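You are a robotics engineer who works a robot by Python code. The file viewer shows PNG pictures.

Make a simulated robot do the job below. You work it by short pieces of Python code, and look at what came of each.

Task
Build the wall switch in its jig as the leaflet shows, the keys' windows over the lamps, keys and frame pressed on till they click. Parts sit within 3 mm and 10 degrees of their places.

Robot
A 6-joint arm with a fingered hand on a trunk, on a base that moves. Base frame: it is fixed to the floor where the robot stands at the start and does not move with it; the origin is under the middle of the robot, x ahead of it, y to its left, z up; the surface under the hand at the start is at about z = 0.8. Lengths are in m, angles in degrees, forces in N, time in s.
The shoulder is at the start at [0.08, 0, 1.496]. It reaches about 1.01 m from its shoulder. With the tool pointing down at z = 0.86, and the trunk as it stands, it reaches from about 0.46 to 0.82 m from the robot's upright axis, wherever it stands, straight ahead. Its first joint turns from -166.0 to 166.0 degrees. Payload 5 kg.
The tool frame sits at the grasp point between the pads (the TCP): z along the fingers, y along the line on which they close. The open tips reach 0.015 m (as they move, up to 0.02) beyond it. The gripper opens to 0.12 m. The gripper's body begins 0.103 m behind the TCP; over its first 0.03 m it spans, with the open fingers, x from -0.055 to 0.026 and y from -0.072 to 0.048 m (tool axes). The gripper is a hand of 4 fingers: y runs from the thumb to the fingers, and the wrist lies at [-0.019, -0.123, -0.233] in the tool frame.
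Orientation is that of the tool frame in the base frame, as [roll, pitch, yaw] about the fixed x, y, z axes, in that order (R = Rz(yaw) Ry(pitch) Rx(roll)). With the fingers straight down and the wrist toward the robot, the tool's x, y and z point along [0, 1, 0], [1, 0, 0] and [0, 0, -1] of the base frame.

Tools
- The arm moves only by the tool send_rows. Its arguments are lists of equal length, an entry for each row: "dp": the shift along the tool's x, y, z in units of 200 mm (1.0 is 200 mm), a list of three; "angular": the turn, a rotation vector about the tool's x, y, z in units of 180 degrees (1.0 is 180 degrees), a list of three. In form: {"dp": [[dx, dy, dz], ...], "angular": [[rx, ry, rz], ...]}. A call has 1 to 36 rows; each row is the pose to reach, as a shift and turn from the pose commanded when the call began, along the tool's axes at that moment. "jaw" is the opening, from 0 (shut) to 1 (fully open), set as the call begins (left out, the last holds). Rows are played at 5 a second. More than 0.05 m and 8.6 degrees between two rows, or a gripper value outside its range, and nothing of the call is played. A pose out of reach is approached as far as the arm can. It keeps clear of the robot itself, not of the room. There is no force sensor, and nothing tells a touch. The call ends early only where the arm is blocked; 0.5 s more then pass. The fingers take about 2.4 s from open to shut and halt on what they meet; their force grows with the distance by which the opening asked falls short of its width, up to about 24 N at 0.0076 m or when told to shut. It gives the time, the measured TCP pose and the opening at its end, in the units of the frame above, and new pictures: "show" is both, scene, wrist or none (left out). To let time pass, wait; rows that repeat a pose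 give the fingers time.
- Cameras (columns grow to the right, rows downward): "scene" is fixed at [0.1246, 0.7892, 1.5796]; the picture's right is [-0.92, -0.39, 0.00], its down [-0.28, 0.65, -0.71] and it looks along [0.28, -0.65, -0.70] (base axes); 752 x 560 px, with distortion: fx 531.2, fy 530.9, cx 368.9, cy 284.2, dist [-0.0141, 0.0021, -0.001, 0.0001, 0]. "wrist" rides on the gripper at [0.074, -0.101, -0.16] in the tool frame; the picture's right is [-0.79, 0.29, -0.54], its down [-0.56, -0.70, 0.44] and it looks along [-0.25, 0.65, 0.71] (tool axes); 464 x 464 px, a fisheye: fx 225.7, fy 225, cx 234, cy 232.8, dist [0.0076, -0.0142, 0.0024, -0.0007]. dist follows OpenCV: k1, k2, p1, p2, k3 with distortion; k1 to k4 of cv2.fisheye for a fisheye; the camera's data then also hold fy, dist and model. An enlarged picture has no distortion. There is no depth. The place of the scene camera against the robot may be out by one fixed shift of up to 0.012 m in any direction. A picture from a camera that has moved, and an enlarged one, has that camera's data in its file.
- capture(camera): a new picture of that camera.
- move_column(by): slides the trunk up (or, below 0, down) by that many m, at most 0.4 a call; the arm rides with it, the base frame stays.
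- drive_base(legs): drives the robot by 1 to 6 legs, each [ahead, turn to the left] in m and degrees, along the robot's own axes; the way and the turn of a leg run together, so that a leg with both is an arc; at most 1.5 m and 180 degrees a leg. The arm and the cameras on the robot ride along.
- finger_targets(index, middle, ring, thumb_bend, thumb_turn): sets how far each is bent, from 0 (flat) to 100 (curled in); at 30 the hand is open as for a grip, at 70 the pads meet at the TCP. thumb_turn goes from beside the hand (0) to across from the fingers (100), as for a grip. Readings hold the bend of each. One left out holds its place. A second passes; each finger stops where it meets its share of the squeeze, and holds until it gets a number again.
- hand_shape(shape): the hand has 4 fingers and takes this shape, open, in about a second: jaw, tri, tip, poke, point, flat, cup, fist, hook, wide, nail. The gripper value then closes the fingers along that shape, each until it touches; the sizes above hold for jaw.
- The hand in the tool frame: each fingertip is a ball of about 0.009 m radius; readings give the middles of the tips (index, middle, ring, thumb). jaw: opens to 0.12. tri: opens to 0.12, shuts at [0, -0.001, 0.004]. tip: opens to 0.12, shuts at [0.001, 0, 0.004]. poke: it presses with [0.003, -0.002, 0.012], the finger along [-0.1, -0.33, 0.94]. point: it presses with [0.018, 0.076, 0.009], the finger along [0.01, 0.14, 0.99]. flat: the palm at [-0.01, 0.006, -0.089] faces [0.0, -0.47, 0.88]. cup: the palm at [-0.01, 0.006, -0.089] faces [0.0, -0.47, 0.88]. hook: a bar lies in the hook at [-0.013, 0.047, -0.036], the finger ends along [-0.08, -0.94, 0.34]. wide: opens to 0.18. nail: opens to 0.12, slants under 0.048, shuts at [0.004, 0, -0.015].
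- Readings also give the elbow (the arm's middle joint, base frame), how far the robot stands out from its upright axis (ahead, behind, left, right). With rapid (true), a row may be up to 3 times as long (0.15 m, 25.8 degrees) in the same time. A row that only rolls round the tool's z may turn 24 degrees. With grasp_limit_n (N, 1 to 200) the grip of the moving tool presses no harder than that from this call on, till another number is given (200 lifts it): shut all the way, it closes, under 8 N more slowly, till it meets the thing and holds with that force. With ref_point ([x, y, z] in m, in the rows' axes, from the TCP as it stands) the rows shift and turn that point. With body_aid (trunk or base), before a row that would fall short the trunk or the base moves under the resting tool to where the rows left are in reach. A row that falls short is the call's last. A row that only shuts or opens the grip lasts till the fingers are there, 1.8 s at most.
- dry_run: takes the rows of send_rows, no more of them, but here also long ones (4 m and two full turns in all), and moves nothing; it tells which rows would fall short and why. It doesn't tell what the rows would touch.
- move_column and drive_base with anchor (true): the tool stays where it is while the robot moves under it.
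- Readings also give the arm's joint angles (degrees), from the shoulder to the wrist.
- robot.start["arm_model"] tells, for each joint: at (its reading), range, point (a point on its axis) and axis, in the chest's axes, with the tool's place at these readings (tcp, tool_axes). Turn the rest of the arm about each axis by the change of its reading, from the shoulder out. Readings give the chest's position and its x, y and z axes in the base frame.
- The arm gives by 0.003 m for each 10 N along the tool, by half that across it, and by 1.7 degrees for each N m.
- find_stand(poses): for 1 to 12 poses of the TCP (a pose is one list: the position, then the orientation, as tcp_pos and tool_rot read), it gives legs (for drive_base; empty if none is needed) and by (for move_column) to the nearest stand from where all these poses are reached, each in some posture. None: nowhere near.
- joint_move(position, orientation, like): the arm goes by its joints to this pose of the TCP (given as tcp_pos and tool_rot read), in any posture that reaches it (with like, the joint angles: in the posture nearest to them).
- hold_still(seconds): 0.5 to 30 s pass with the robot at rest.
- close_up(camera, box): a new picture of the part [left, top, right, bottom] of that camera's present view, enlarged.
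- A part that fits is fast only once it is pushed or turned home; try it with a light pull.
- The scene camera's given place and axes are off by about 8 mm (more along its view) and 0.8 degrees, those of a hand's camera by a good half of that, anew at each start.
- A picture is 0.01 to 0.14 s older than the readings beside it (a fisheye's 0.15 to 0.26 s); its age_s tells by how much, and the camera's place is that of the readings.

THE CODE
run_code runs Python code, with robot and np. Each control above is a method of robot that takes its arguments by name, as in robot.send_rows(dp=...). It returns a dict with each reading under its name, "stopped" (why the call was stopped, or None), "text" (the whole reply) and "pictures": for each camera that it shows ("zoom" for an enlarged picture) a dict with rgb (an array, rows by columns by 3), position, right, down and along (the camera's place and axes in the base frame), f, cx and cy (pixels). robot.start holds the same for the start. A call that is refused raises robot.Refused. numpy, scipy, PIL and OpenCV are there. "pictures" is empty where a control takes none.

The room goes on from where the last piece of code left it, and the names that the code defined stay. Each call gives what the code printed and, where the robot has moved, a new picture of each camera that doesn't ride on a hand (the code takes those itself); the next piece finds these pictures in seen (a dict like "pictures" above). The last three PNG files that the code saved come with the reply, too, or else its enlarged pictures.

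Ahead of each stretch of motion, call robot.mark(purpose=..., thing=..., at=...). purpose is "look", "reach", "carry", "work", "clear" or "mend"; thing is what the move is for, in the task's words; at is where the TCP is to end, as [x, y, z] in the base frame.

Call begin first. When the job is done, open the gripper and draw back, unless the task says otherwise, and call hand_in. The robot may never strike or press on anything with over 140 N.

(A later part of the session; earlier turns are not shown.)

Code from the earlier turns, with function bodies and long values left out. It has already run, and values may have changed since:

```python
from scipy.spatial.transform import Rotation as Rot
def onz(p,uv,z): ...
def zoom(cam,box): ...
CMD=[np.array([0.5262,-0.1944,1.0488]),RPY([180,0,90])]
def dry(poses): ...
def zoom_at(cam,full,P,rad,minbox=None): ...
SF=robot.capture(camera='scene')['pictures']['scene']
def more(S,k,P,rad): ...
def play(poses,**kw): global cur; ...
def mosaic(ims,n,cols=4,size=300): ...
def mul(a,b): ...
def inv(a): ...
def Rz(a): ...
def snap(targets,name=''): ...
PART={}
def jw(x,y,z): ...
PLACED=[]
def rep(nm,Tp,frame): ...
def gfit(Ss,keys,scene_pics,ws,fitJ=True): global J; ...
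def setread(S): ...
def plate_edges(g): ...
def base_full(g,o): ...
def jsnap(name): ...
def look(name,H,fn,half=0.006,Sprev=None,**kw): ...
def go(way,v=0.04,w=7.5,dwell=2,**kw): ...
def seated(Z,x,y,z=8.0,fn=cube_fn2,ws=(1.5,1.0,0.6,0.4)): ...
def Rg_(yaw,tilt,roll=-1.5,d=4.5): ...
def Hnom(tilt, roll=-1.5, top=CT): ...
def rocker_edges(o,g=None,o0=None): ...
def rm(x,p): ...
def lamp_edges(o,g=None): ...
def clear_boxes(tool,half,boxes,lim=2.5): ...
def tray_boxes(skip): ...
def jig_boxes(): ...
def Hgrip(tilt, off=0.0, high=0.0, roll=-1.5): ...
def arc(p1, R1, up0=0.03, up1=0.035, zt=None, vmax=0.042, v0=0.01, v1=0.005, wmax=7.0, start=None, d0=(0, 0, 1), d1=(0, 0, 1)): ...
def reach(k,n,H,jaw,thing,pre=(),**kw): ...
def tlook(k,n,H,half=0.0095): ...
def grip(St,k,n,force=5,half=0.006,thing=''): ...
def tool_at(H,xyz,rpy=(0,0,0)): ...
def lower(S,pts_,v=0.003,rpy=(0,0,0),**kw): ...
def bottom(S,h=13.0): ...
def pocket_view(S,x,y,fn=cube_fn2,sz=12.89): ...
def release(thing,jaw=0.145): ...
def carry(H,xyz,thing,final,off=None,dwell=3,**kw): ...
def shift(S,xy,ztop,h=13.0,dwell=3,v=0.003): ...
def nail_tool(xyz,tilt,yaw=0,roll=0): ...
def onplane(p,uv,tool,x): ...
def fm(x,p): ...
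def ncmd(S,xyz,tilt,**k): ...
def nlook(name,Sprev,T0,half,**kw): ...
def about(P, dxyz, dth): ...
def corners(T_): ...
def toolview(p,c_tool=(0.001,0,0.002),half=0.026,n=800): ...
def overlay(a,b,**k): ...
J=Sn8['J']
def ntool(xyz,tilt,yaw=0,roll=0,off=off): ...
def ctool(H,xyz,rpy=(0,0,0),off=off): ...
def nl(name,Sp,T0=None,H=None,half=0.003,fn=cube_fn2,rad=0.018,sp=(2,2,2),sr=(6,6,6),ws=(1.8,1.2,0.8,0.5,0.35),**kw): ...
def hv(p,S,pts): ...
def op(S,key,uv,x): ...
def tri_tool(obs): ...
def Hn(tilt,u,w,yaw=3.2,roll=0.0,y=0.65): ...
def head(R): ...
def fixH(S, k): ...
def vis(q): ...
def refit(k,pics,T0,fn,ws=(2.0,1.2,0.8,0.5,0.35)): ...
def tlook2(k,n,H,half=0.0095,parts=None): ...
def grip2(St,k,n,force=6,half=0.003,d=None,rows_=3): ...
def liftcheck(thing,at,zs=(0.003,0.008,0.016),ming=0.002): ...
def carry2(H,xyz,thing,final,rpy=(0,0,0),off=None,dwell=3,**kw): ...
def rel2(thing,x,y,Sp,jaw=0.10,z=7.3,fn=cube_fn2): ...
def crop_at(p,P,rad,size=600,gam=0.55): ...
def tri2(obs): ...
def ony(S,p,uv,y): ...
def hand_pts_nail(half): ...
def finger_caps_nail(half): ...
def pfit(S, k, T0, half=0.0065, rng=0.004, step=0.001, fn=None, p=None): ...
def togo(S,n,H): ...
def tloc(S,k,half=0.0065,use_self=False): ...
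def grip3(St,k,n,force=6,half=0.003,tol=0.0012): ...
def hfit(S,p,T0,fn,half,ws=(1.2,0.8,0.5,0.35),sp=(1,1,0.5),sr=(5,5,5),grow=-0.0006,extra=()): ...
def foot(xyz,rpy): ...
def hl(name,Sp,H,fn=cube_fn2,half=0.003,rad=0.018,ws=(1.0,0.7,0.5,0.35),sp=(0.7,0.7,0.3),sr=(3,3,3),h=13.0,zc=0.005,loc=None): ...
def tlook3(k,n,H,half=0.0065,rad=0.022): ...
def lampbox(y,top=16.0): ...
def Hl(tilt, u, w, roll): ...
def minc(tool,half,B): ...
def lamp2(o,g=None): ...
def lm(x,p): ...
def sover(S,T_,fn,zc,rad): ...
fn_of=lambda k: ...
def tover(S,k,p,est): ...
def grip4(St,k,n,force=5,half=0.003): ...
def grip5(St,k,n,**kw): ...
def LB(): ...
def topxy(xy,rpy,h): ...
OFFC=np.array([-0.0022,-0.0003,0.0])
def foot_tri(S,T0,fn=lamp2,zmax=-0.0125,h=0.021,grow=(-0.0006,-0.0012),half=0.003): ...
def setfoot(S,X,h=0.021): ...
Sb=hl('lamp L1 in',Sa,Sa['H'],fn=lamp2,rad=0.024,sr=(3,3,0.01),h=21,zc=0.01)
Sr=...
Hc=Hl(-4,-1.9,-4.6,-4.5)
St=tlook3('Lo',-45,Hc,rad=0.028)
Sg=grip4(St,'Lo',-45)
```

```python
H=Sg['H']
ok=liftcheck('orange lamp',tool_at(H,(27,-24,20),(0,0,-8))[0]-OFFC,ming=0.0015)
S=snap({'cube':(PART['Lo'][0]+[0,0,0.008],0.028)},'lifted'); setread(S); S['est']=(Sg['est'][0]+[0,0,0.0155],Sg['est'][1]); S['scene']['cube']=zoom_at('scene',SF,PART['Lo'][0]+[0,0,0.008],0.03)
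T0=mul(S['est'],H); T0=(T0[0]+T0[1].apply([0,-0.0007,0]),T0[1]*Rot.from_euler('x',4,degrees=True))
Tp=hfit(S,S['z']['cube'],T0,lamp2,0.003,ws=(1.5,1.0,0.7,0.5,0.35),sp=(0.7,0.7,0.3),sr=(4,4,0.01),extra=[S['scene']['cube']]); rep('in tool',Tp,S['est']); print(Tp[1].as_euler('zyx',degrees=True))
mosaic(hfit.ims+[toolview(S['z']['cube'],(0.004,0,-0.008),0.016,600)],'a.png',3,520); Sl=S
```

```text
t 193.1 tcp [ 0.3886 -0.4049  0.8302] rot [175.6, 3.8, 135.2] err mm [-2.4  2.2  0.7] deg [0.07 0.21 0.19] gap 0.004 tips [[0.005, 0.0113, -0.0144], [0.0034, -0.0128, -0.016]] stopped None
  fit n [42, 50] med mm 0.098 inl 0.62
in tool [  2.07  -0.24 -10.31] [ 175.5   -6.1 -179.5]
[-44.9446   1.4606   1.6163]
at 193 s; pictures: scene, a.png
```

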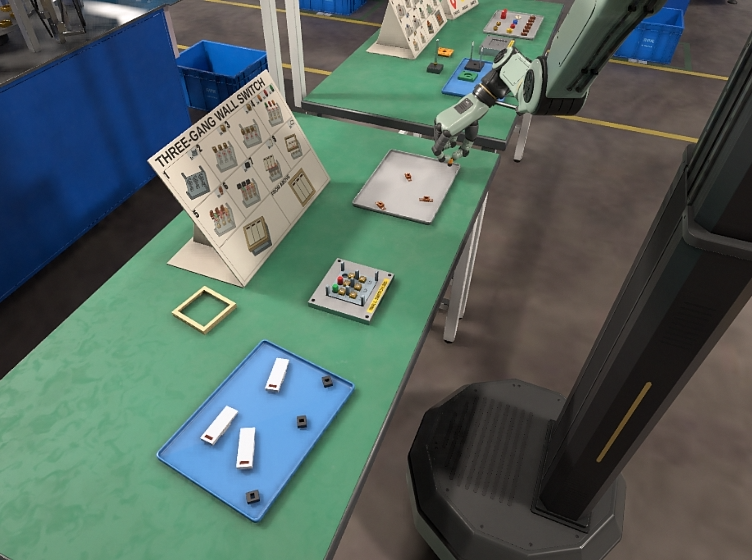

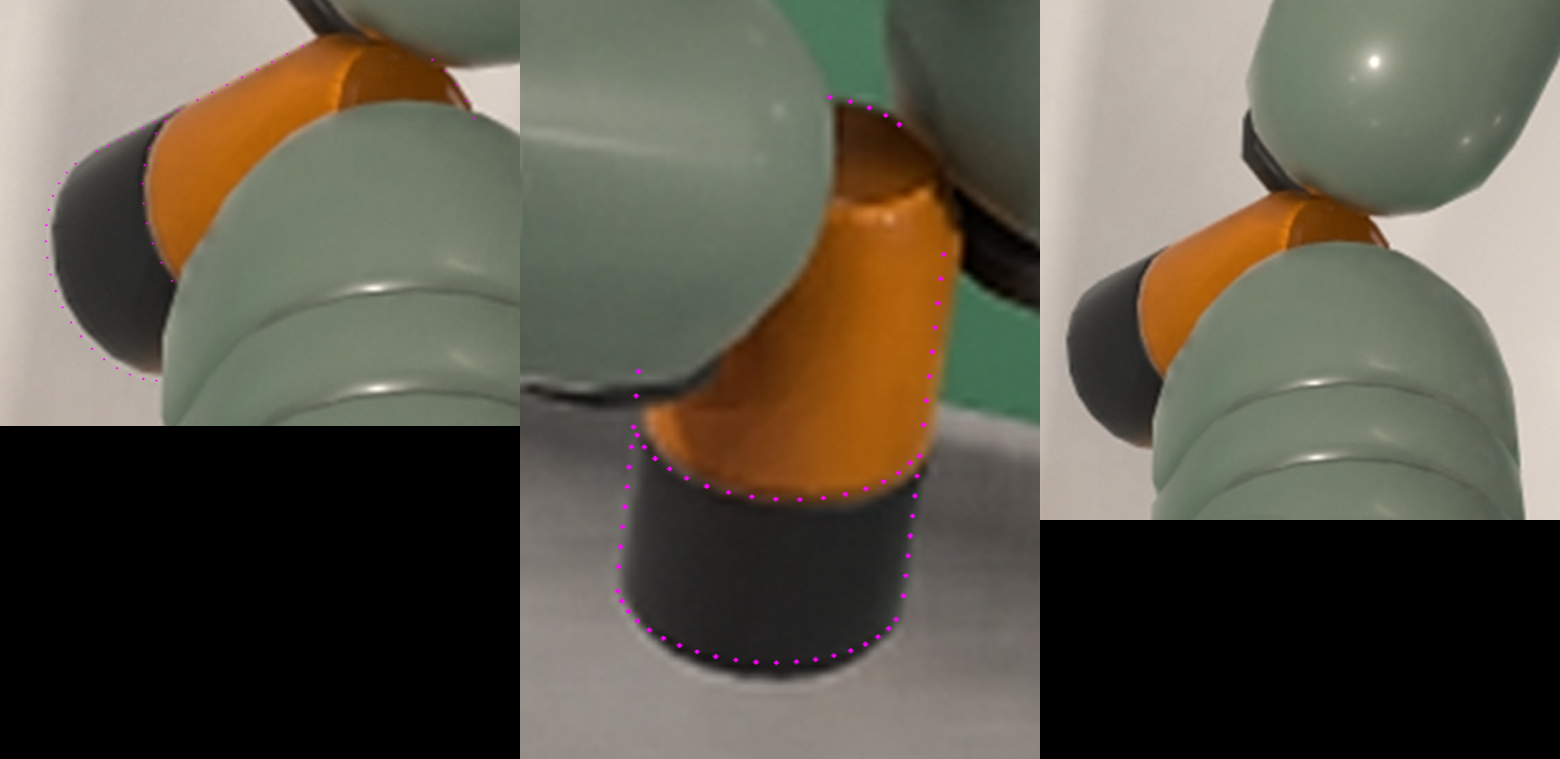

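```python
H=mul(inv(Sl['est']),Tp); H=(H[0]+[0,0,0.0004],Rot.from_euler('xyz',[178,-6,-179.5],degrees=True))
rpy=(1.5,0,-8); xy=topxy((27,-24),rpy,21)
print(clear_boxes(tool_at(H,(*xy,19.8),rpy),0.0055,LB(),3),clear_boxes(tool_at(H,(*xy,25.5),rpy),0.0055,LB(),3))
OFFC=np.array([-0.0023,-0.0003,0.0003])
r=carry2(H,(*xy,25.6),'orange lamp',(*xy,19.8),rpy=rpy,up0=0.012)
Sa=hl('lamp L3',Sr,H,fn=lamp2,rad=0.024,ws=(1.5,1.0,0.7,0.5,0.35),sr=(4,4,0.01),h=21,zc=0.01)
X=foot_tri(Sa,Sa['T']); mosaic(foot_tri.ims,'b.png',2,400)
```

```text
{'lampt0_0': (1.6, 'idx'), 'lampt0_45': (1.1, 'inail'), 'post4': (1.6, 'thb'), 'lamp0_0': (2.2, 'inail'), 'lamp0_45': (2.3, 'inail')} {}
23 rows
t 197.9 tcp [0.469  0.0764 0.8314] rot [176.5, 5.8, 173.3] err mm [-0.4  0.8  0.2] deg [ 0.07  0.21 -0.09] gap 0.004 tips [[0.005, 0.0113, -0.0144], [0.0034, -0.0128, -0.016]] stopped None
  fit n [140, 85, 258, 94, 164, 151] med mm 0.054 inl 0.91
  vs cmd [-2.4   0.72 -0.32] [ 0.11  0.25 -0.1 ] vs read [-1.81 -0.62 -0.78] [ 0.06 -0.01  0.  ]
  base in jig [-0.34 -0.38 -0.08] [-0.   0.   0.1]
nails at [ 25.64 -23.1   20.97]
  fit n [43] med mm 0.023 inl 0.9
part [ 27.1  -23.46  25.05] [ 0.7  0.7 -8.1]
in tool [ 1.9  -0.11 -9.91] [ 177.1   -6.5 -179.5]
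bottom [ 26.87 -23.17   4.06]
  fit n [30] med mm 0.033 inl 0.81
   shift [-0.01  0.01]
  fit n [28] med mm 0.071 inl 0.87
   shift [ 0.47 -0.71]
foot [ 26.49 -23.59   4.76] res [0.08, 0.08]
at 198 s; pictures: scene, a.png, b.png
```

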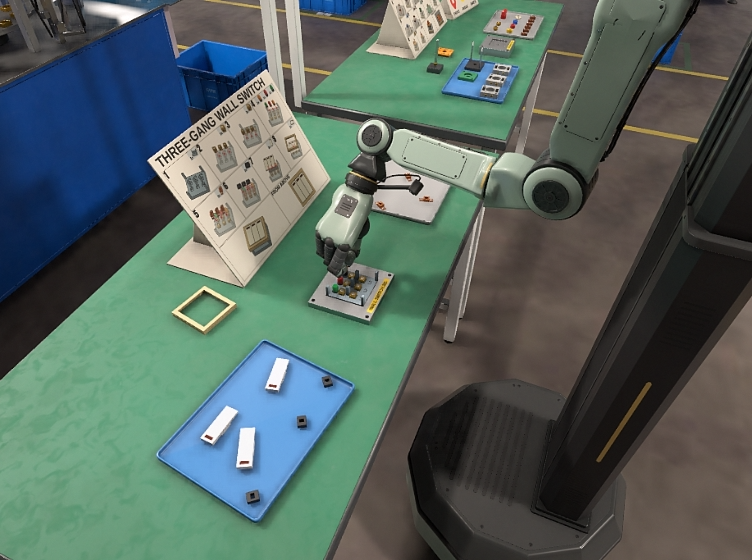

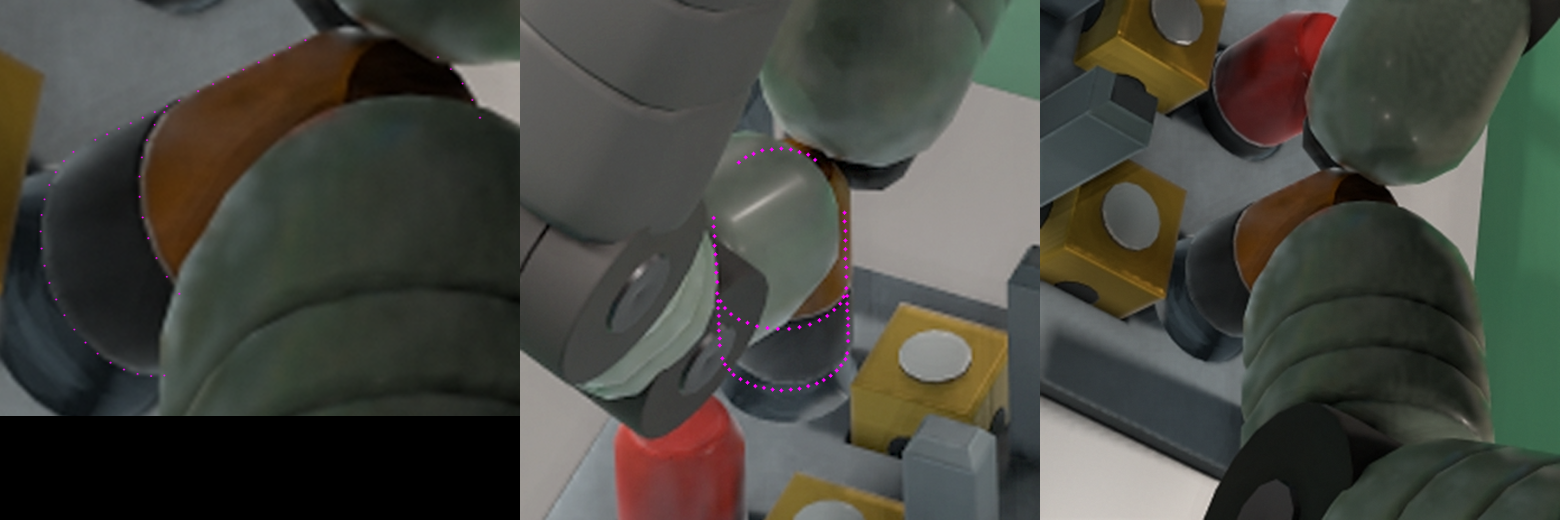

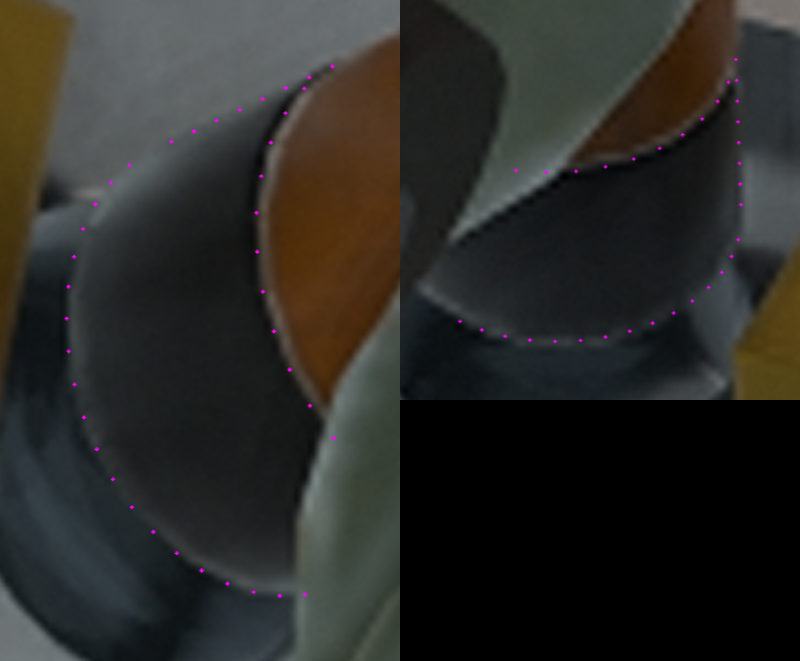

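```python
setfoot(Sa,X)
print(clear_boxes((Sa['est'][0]+J[1].apply([0.0005,-0.0004,-0.0058]),Sa['est'][1]),0.0055,LB(),3))
r=shift(Sa,(27.0,-24.1),19.8,h=21,v=0.003)
Sb=hl('lamp L3 in',Sa,Sa['H'],fn=lamp2,rad=0.024,sr=(3,3,0.01),h=21,zc=0.01)
```

```text
{'lampt0_0': (1.0, 'idx'), 'lampt0_45': (0.6, 'inail'), 'post4': (1.1, 'thb'), 'lamp0_0': (1.4, 'inail'), 'lamp0_45': (1.6, 'inail')}
shift [ 0.52 -0.5  -5.95]
t 199.1 tcp [0.4685 0.0763 0.8252] rot [176.5, 5.8, 173.3] err mm [-1.4  1.2 -0. ] deg [ 0.07  0.21 -0.09] gap 0.0038 tips [[0.005, 0.0113, -0.0144], [0.0034, -0.0128, -0.016]] stopped None
  fit n [145, 95, 246, 91, 164, 156] med mm 0.046 inl 0.91
  vs cmd [-3.28  0.54  0.14] [ 0.05  0.23 -0.09] vs read [-1.   -0.95  0.01] [-0.01 -0.04 -0.03]
  base in jig [-0.37 -0.4  -0.06] [0. 0. 0.]
nails at [ 25.33 -23.71  15.45]
  fit n [27] med mm 0.024 inl 0.94
part [ 26.29 -24.37  20.17] [-0.6 -0.9 -8. ]
in tool [  2.3   -0.44 -10.61] [ 175.9   -4.9 -179.6]
bottom [ 26.57 -24.61  -0.83]
at 199 s; pictures: scene, a.png
```

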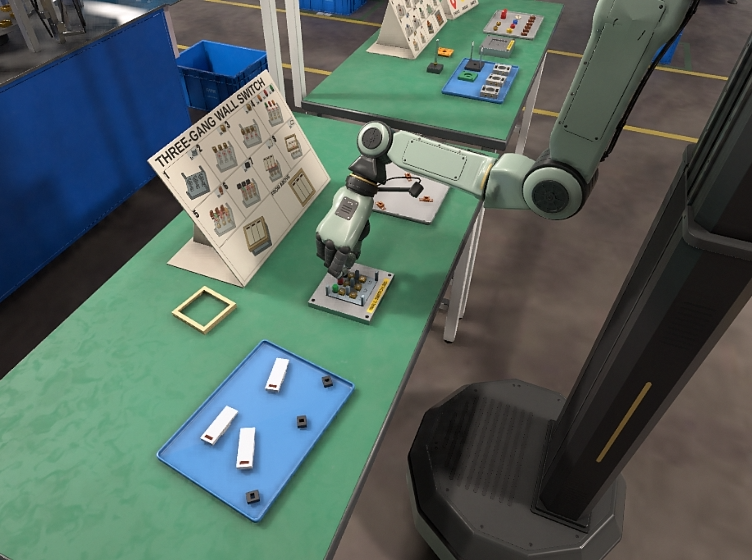

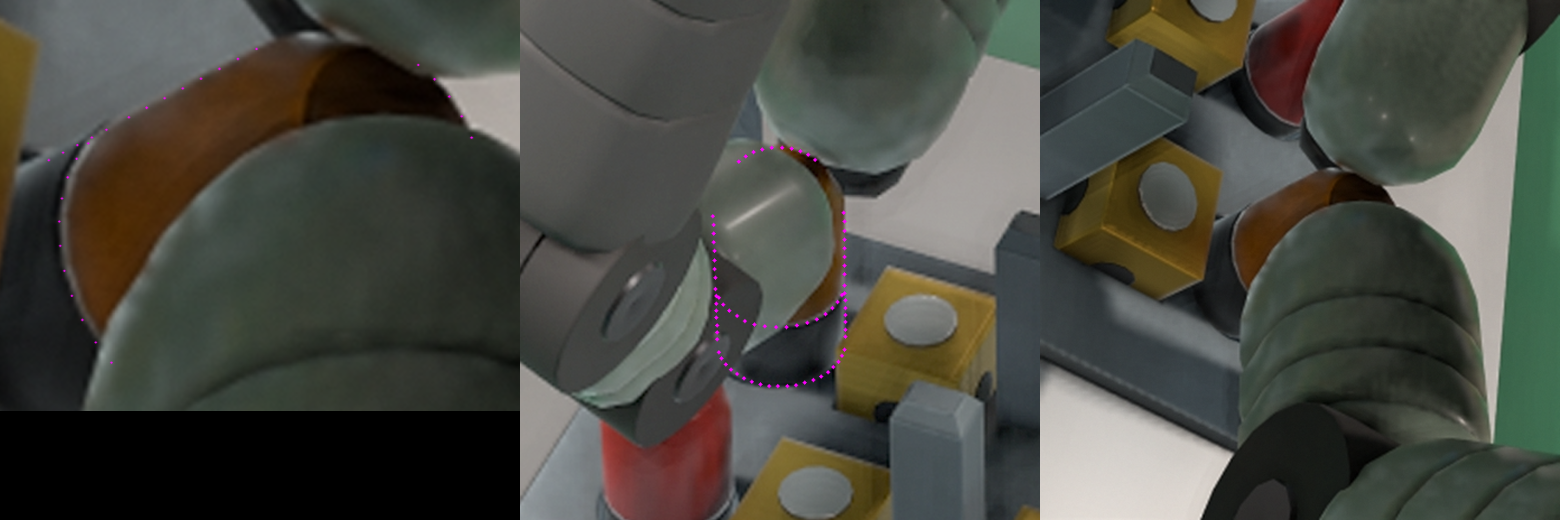

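```python
robot.mark(purpose='clear',thing='orange lamp',at=(CMD[0]+[0,0,0.03]).round(4).tolist())
r=play([(CMD[0],CMD[1])],jaw=0.085)
Sr=hl('rel',Sb,mul(inv(Sb['est']),(jw(27,-24,15.7),J[1])),fn=lamp2,rad=0.024,half=0.005,sp=(0.3,0.3,3),sr=(2,2,0.01),h=21,zc=0.008,ws=(2,1.2,0.7,0.4))
```

```text
t 200.4 tcp [0.4683 0.0762 0.8252] rot [176.5, 5.8, 173.3] err mm [-1.6  1.1 -0. ] deg [ 0.07  0.21 -0.09] gap 0.0093 tips [[0.0049, 0.0138, -0.0141], [0.0027, -0.0155, -0.017]] stopped None
  fit n [146, 96, 250, 93, 169, 159] med mm 0.053 inl 0.89
  vs cmd [-3.39  0.53 -0.02] [ 0.07  0.27 -0.09] vs read [-0.95 -0.85 -0.14] [ 0.01 -0.01 -0.03]
  base in jig [-0.36 -0.43 -0.1 ] [0. 0. 0.]
nails at [ 25.22 -23.69  15.34]
  fit n [21] med mm 0.017 inl 0.93
part [ 26.97 -24.06  15.57] [-0.9 -0.4  0. ]
in tool [ 2.   -0.33 -6.06] [176.4  -5.8 172.4]
bottom [ 27.12 -24.39  -5.43]
at 200 s; pictures: scene, a.png
```

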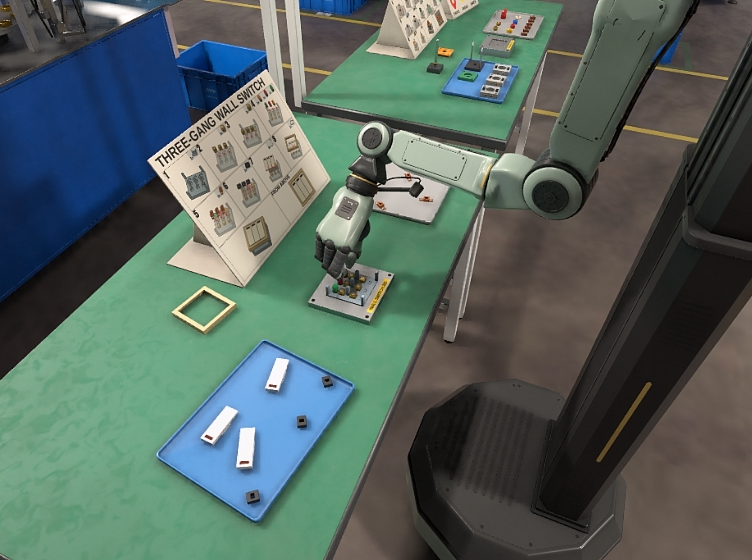

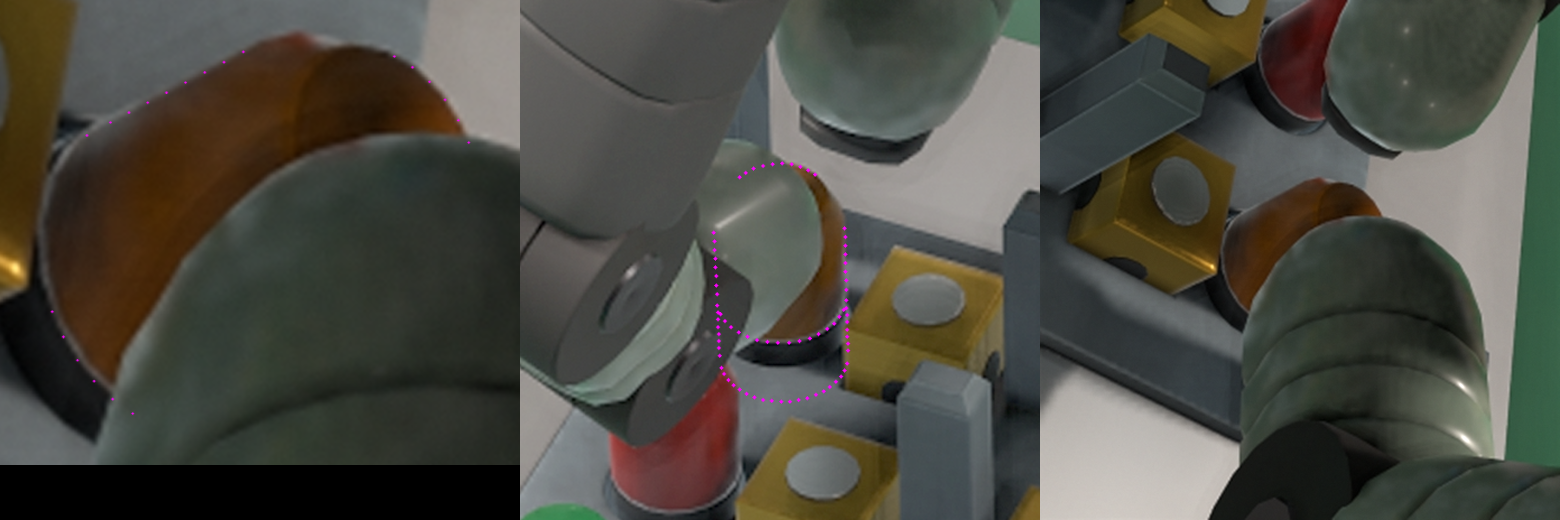

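```python
PLACED.append((np.array([27,-24,15.8])/1000,np.array([9,9,15.8])/1000)); LAMPS=[0,24,-24]
Hr=Hn(0,-3.2,-2.1,yaw=-4,roll=-4)
for k in('R1','R2','R3'):
    print(k,PART[k][0],PART[k][1].as_euler('xyz',degrees=True))
    for n in(0,180):
        for H_ in (Hr,Hn(0,-3.2,-2.1,yaw=-4,roll=-7),Hn(-5,-3.2,-2.2,yaw=-4,roll=-5)):
            tool=mul((PART[k][0],PART[k][1]*Rz(n)),inv(H_)); print('  ',n,head(tool[1]),clear_boxes(tool,0.0095,tray_boxes(k),3),dry([(tool[0]+[0,0,0.045],tool[1]),tool]).split('\n')[0][:70])
for y in(24,0,-24): print(y,clear_boxes(tool_at(Hr,(0,y,28)),0.0058,jig_boxes(),3),clear_boxes(tool_at(Hr,(0,y,28)),0.0085,jig_boxes(),3),dry([tool_at(Hr,(0,y,28))]).split('\n')[0])
Z1=zoom('scene',[205,185,255,245]); Z2=zoom('scene',[235,165,285,225]); mosaic([Z1['rgb'],Z2['rgb']],'a.png',2,750)
```

```text
R1 [ 0.4929 -0.1887  0.8115] [  0.      0.    -33.526]
   0 142.5 {'rimy+': (-0.7, 'inail')} every row is in reach
   0 142.5 {'rimy+': (-0.0, 'inail')} every row is in reach
   0 142.9 {'rimy+': (-1.0, 'inail')} every row is in reach
   180 322.5 {'rimy+': (-0.6, 'tnail')} would fall short: row 1, 2 (row 1: joint 5 at its end (1 is at the sho
   180 322.5 {'rimy+': (-0.9, 'thb')} would fall short: row 1, 2 (row 1: joint 5 at its end (1 is at the sho
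   180 322.9 {'rimy+': (-0.6, 'tnail')} would fall short: row 1, 2 (row 1: joint 5 at its end (1 is at the sho
R2 [ 0.4744 -0.3309  0.8115] [  0.       0.     -51.8058]
   0 124.2 {} every row is in reach
   0 124.2 {} every row is in reach
   0 124.6 {} every row is in reach
   180 304.2 {} would fall short: row 1, 2 (row 1: joint 5 at its end (1 is at the sho
   180 304.2 {} would fall short: row 1, 2 (row 1: joint 5 at its end (1 is at the sho
   180 304.6 {} would fall short: row 1, 2 (row 1: joint 5 at its end (1 is at the sho
R3 [ 0.3994 -0.2553  0.8115] [   0.      0.   -164.05]
   0 11.9 {} would fall short: row 1, 2 (row 1: the arm would meet the robot's body
   0 11.9 {} would fall short: row 1, 2 (row 1: the arm would meet the robot's body
   0 12.4 {} would fall short: row 1, 2 (row 1: the arm would meet the robot's body
   180 191.9 {} would fall short: row 1 (row 1: joint 5 at its end (1 is at the should
   180 191.9 {} would fall short: row 1 (row 1: joint 5 at its end (1 is at the should
   180 192.4 {} would fall short: row 1 (row 1: joint 5 at its end (1 is at the should
24 {} {'post1': (1.7, 'tnail')} every row is in reach
0 {} {'post0': (2.9, 'inail'), 'post2': (1.7, 'tnail')} every row is in reach
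-24 {} {'post1': (2.9, 'inail')} every row is in reach
at 200 s; pictures: scene, a.png
```

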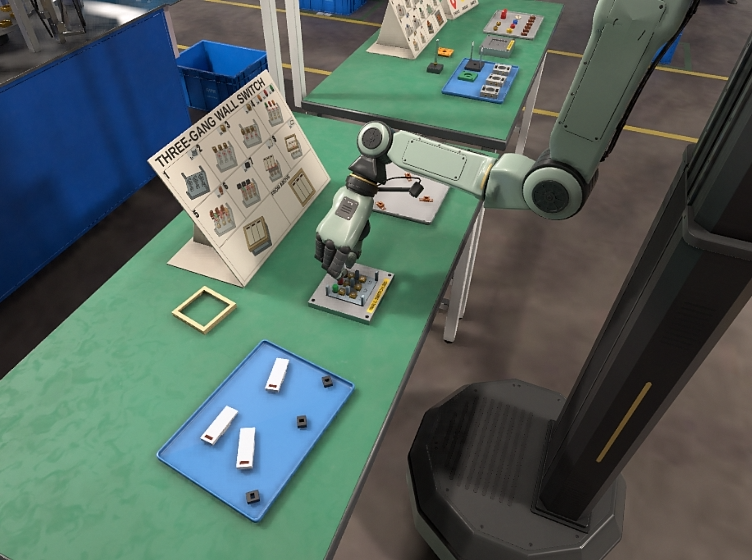

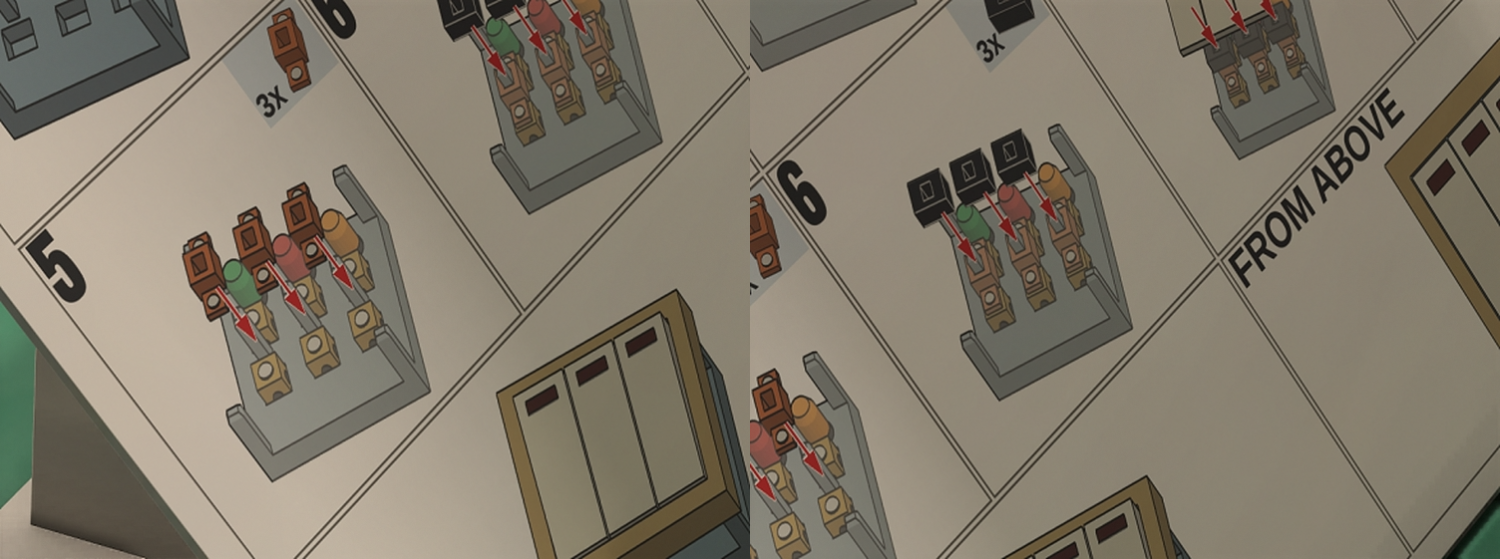

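```python
for tilt,roll,yaw,y in((0,-7,-4,0.65),(0,-7,-4,-0.3),(3,-7,-7,-0.3),(0,-9,-7,-0.3),(5,-8,-8,-0.5)):
    H_=Hn(tilt,-3.2,-2.1,yaw=yaw,roll=roll,y=y); tool=mul(PART['R1'],inv(H_)); print(tilt,roll,yaw,y,[clear_boxes(tool,h,tray_boxes('R1'),3) for h in(0.0058,0.008,0.009)])
for tilt in(0,-5,-8,-12):
    H_=Hn(tilt,-3.2,-2.2,yaw=-7,roll=-5); tool=mul((PART['R3'][0],PART['R3'][1]*Rz(180)),inv(H_)); print(tilt,dry([(tool[0]+[0,0,z],tool[1]) for z in(0.06,0.045,0.03,0.015,0)]).split('\n')[0][:200])
```

```text
0 -7 -4 0.65 [{'rimy+': (0.2, 'inail')}, {'rimy+': (0.1, 'inail')}, {'rimy+': (0.1, 'inail')}]
0 -7 -4 -0.3 [{'rimy+': (0.3, 'inail')}, {'rimy+': (0.2, 'inail')}, {'rimy+': (0.2, 'inail')}]
3 -7 -7 -0.3 [{'rimy+': (0.8, 'inail')}, {'rimy+': (0.7, 'inail')}, {'rimy+': (0.6, 'inail')}]
0 -9 -7 -0.3 [{'rimy+': (1.0, 'inail'), 'floor': (3.0, 'tnail')}, {'rimy+': (0.9, 'inail'), 'floor': (2.7, 'tnail')}, {'rimy+': (0.9, 'inail'), 'floor': (2.5, 'tnail')}]
5 -8 -8 -0.5 [{'rimy+': (1.4, 'inail')}, {'rimy+': (1.3, 'inail'), 'floor': (2.7, 'tnail')}, {'rimy+': (1.1, 'inail'), 'floor': (2.6, 'tnail')}]
0 would fall short: row 1, 2, 3, 4 (row 1: joint 5 at its end (1 is at the shoulder); short by 0.118 m and 6.0 degrees; another posture of the arm reaches the last pose; with body_aid the robot looks fo
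-5 would fall short: row 1, 2, 3 (row 1: joint 5 at its end (1 is at the shoulder); short by 0.107 m and 6.0 degrees; another posture of the arm reaches the last pose; with body_aid the robot looks for a
-8 would fall short: row 1, 2, 3 (row 1: joint 5 at its end (1 is at the shoulder); short by 0.098 m and 4.0 degrees; another posture of the arm reaches the last pose; with body_aid the robot looks for a
-12 would fall short: row 1, 2, 3 (row 1: joint 5 at its end (1 is at the shoulder); short by 0.09 m and 4.0 degrees; another posture of the arm reaches the last pose; with body_aid the robot looks for a
at 200 s; pictures: scene
```

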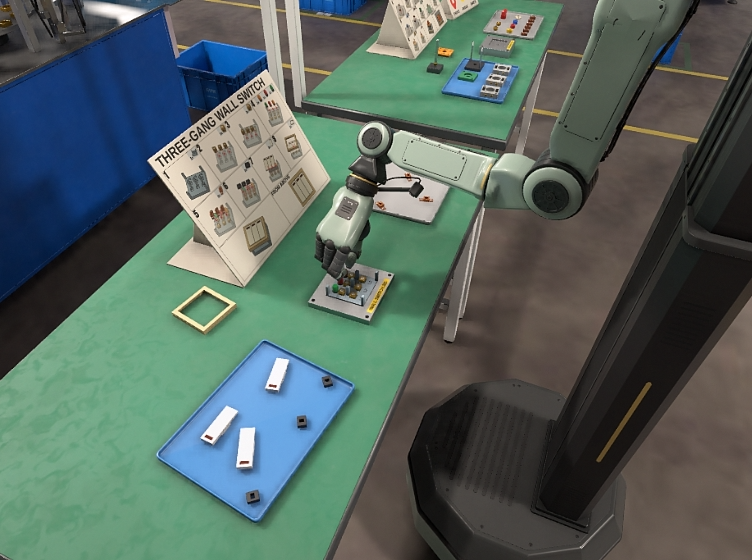

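```python
PART['R3']=(PART['R3'][0],PART['R3'][1]*Rz(180))
def Hx(n,*a,**k): return mul(Hn(*a,**k),(np.zeros(3),Rz(-n)))
Hr=Hx(-90,0,-3.2,-2.0,yaw=-4,roll=-4)
for k in('R1','R2','R3'):
    tool=mul(PART[k],inv(Hr)); B=tray_boxes(k); B['wings']=(PART[k],(0,0,-0.0051),(0.0336,0.0085,0.003))
    print(k,head(tool[1]),clear_boxes(tool,0.0105,B,4),dry([(tool[0]+[0,0,z],tool[1]) for z in(0.06,0.03,0)]).split('\n')[0][:120])
for y in(24,0,-24): print(y,clear_boxes(tool_at(Hr,(0,y,25)),0.0068,jig_boxes(),4),clear_boxes(tool_at(Hr,(0,y,25)),0.0095,jig_boxes(),4),dry([tool_at(Hr,(0,y,60)),tool_at(Hr,(0,y,25))]).split('\n')[0])
print(cur['joint angles'])
```

```text
R1 52.5 {'wings': (1.3, 'tnail'), 'rimy+': (-1.5, 'tnail')} every row is in reach
R2 34.2 {'wings': (1.3, 'tnail')} every row is in reach
R3 101.9 {'wings': (1.3, 'tnail'), 'rimx-': (3.3, 'thb')} every row is in reach
24 {'post0': (3.2, 'tnail')} {'post3': (3.9, 'idisc')} would fall short: row 1, 2 (row 1: the arm would meet the robot's body; short by 0.031 m and 37.0 degrees; the last pose is in reach with the trunk moved by -0.2 m; with body_aid the robot looks for a place from which the rows are in reach)
0 {'post1': (3.2, 'tnail')} {} would fall short: row 1, 2 (row 1: the arm would meet the robot's body; short by 0.024 m and 36.0 degrees; the last pose is in reach with the trunk moved by -0.2 m; with body_aid the robot looks for a place from which the rows are in reach)
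-24 {'post2': (3.2, 'tnail')} {} would fall short: row 1, 2 (row 1: the arm would meet the robot's body; short by 0.023 m and 37.0 degrees; the last pose is in reach with the trunk moved by -0.2 m; with body_aid the robot looks for a place from which the rows are in reach)
[9.1, -0.7, 0.0, 91.1, 40.7, -87.5, -95.4]
at 200 s; pictures: scene
```

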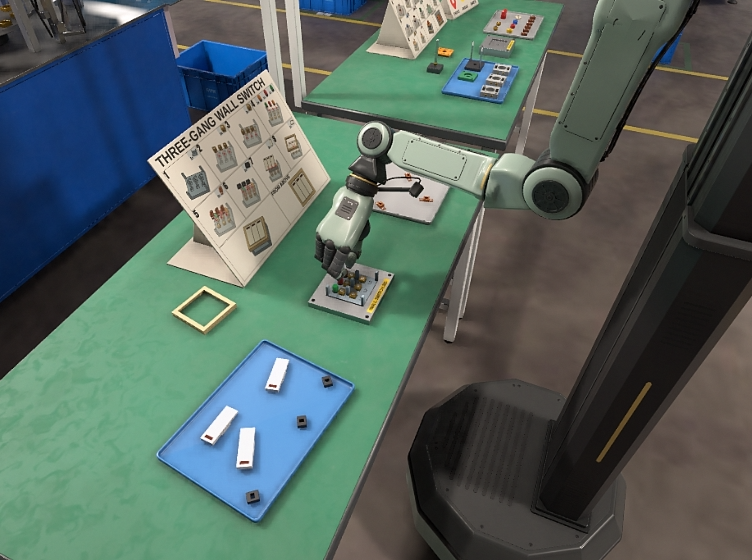

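```python
BZ={}
for k,(u,v,h) in dict(K1=(277,375,26),K2=(219,425,27),K3=(245,448,27),C1=(327,381,14),C2=(302,422,14),C3=(253,497,14),FR=(204,309,36)).items():
    BZ[k]=zoom('scene',[u-h*4/3,v-h,u+h*4/3,v+h]); print(k,onz(SF,np.array([[u,v]],float),0.812))
mosaic([BZ[k]['rgb'] for k in('K1','K2','K3','FR')],'a.png',2,750); mosaic([(np.clip((BZ[k]['rgb']/255.)**0.55,0,1)*255).astype(np.uint8) for k in('C1','C2','C3')],'b.png',2,750)
```

```text
K1 [[0.4687 0.3446 0.812 ]]
K2 [[0.5049 0.4665 0.812 ]]
K3 [[0.445  0.4841 0.812 ]]
C1 [[0.3837 0.3214 0.812 ]]
C2 [[0.3854 0.4087 0.812 ]]
C3 [[0.3925 0.5455 0.812 ]]
FR [[0.6766 0.266  0.812 ]]
at 200 s; pictures: a.png, b.png
```

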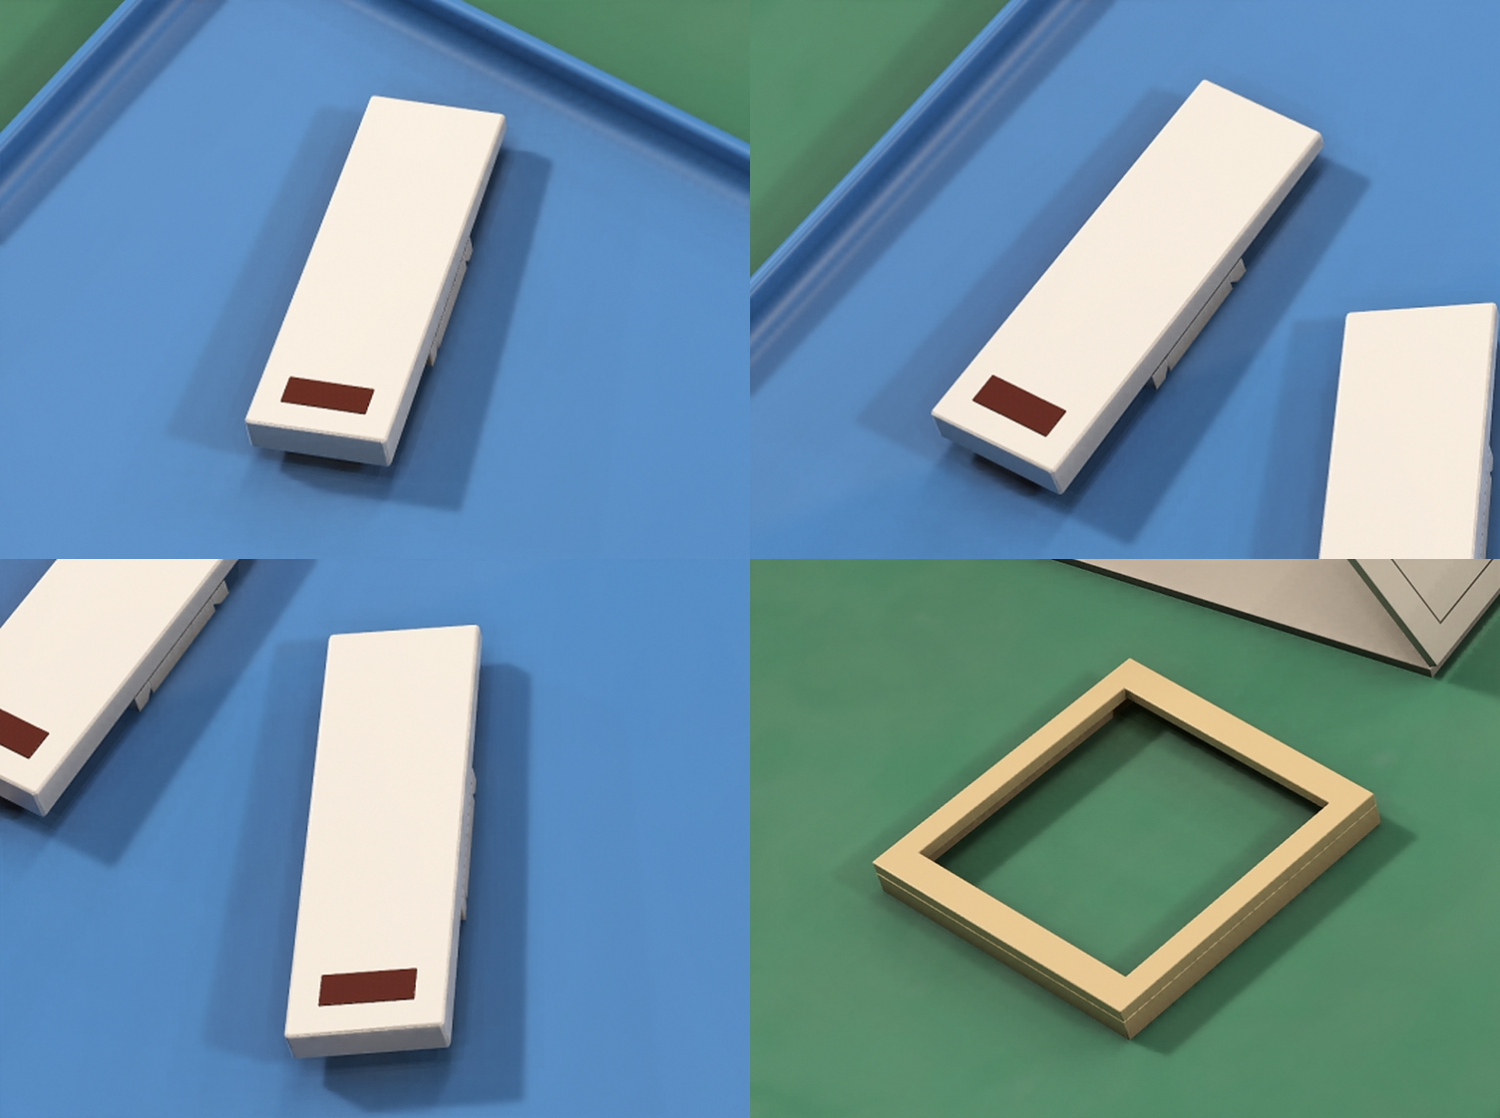

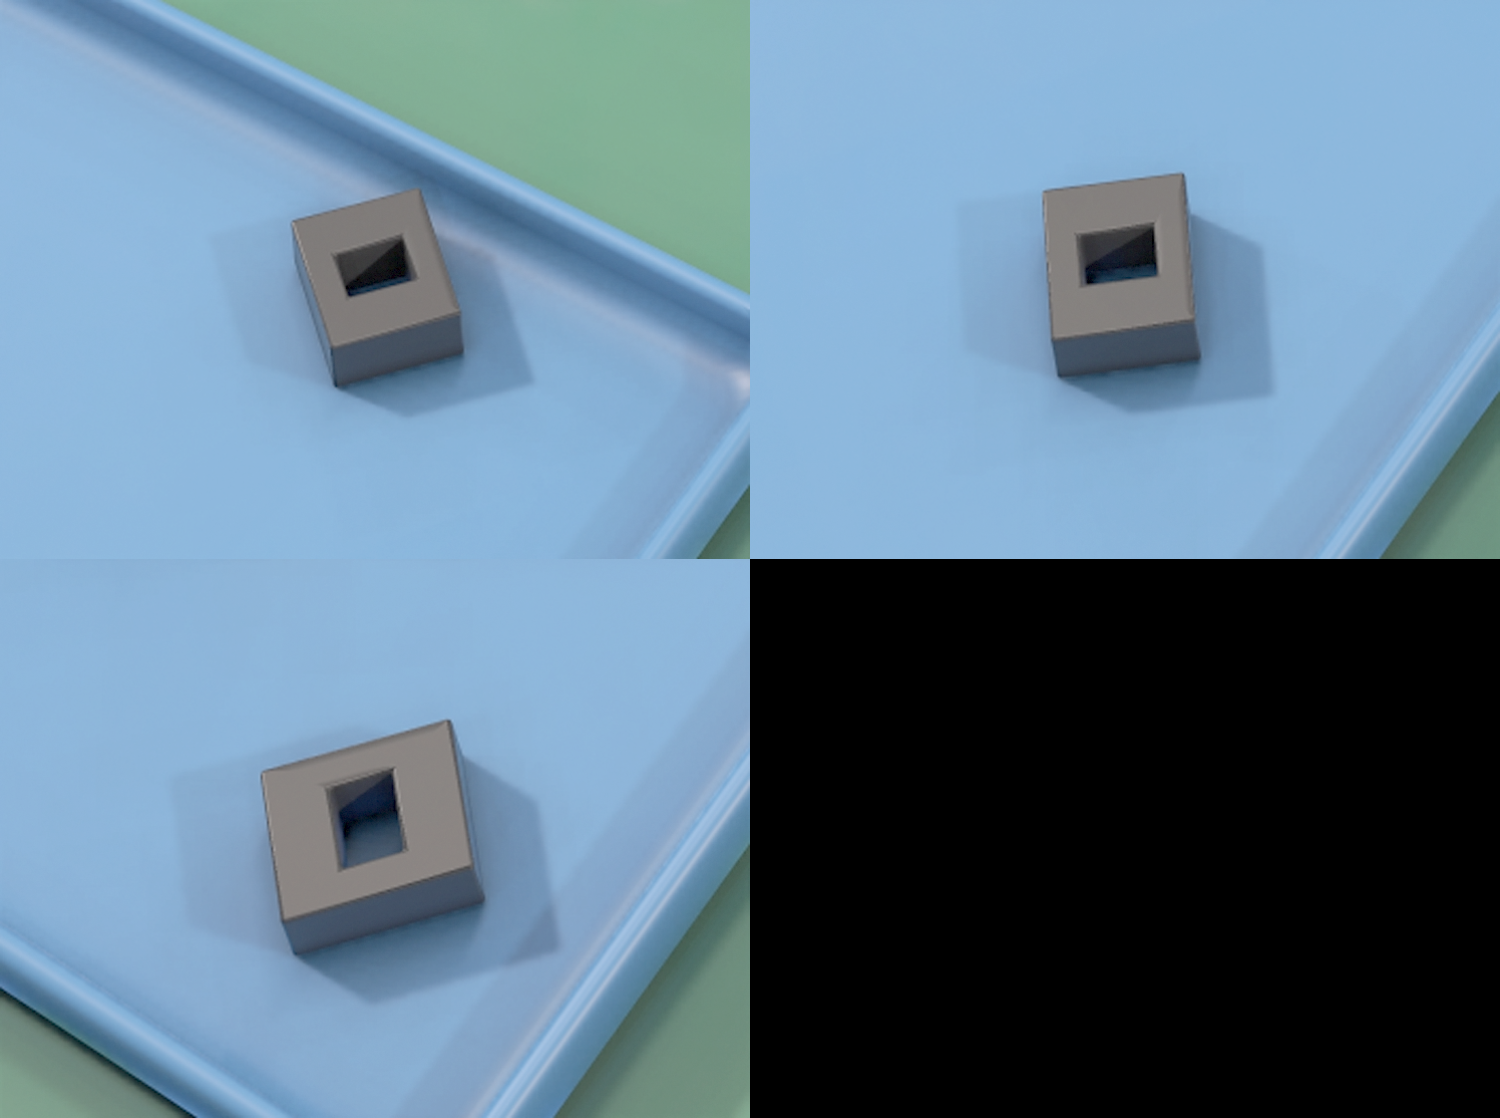

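```python
P0=dict(K1=(0.4687,0.3446),K2=(0.5049,0.4665),K3=(0.445,0.4841),C1=(0.3837,0.3214),C2=(0.3854,0.4087),C3=(0.3925,0.5455))
for k,xy in P0.items(): more(Sr,k,np.array([*xy,0.812]),0.045 if k[0]=='K' else 0.03)
mosaic([Sr['z'][k]['rgb'] for k in P0],'a.png',3,600)
```

```text
at 200 s; pictures: a.png
```

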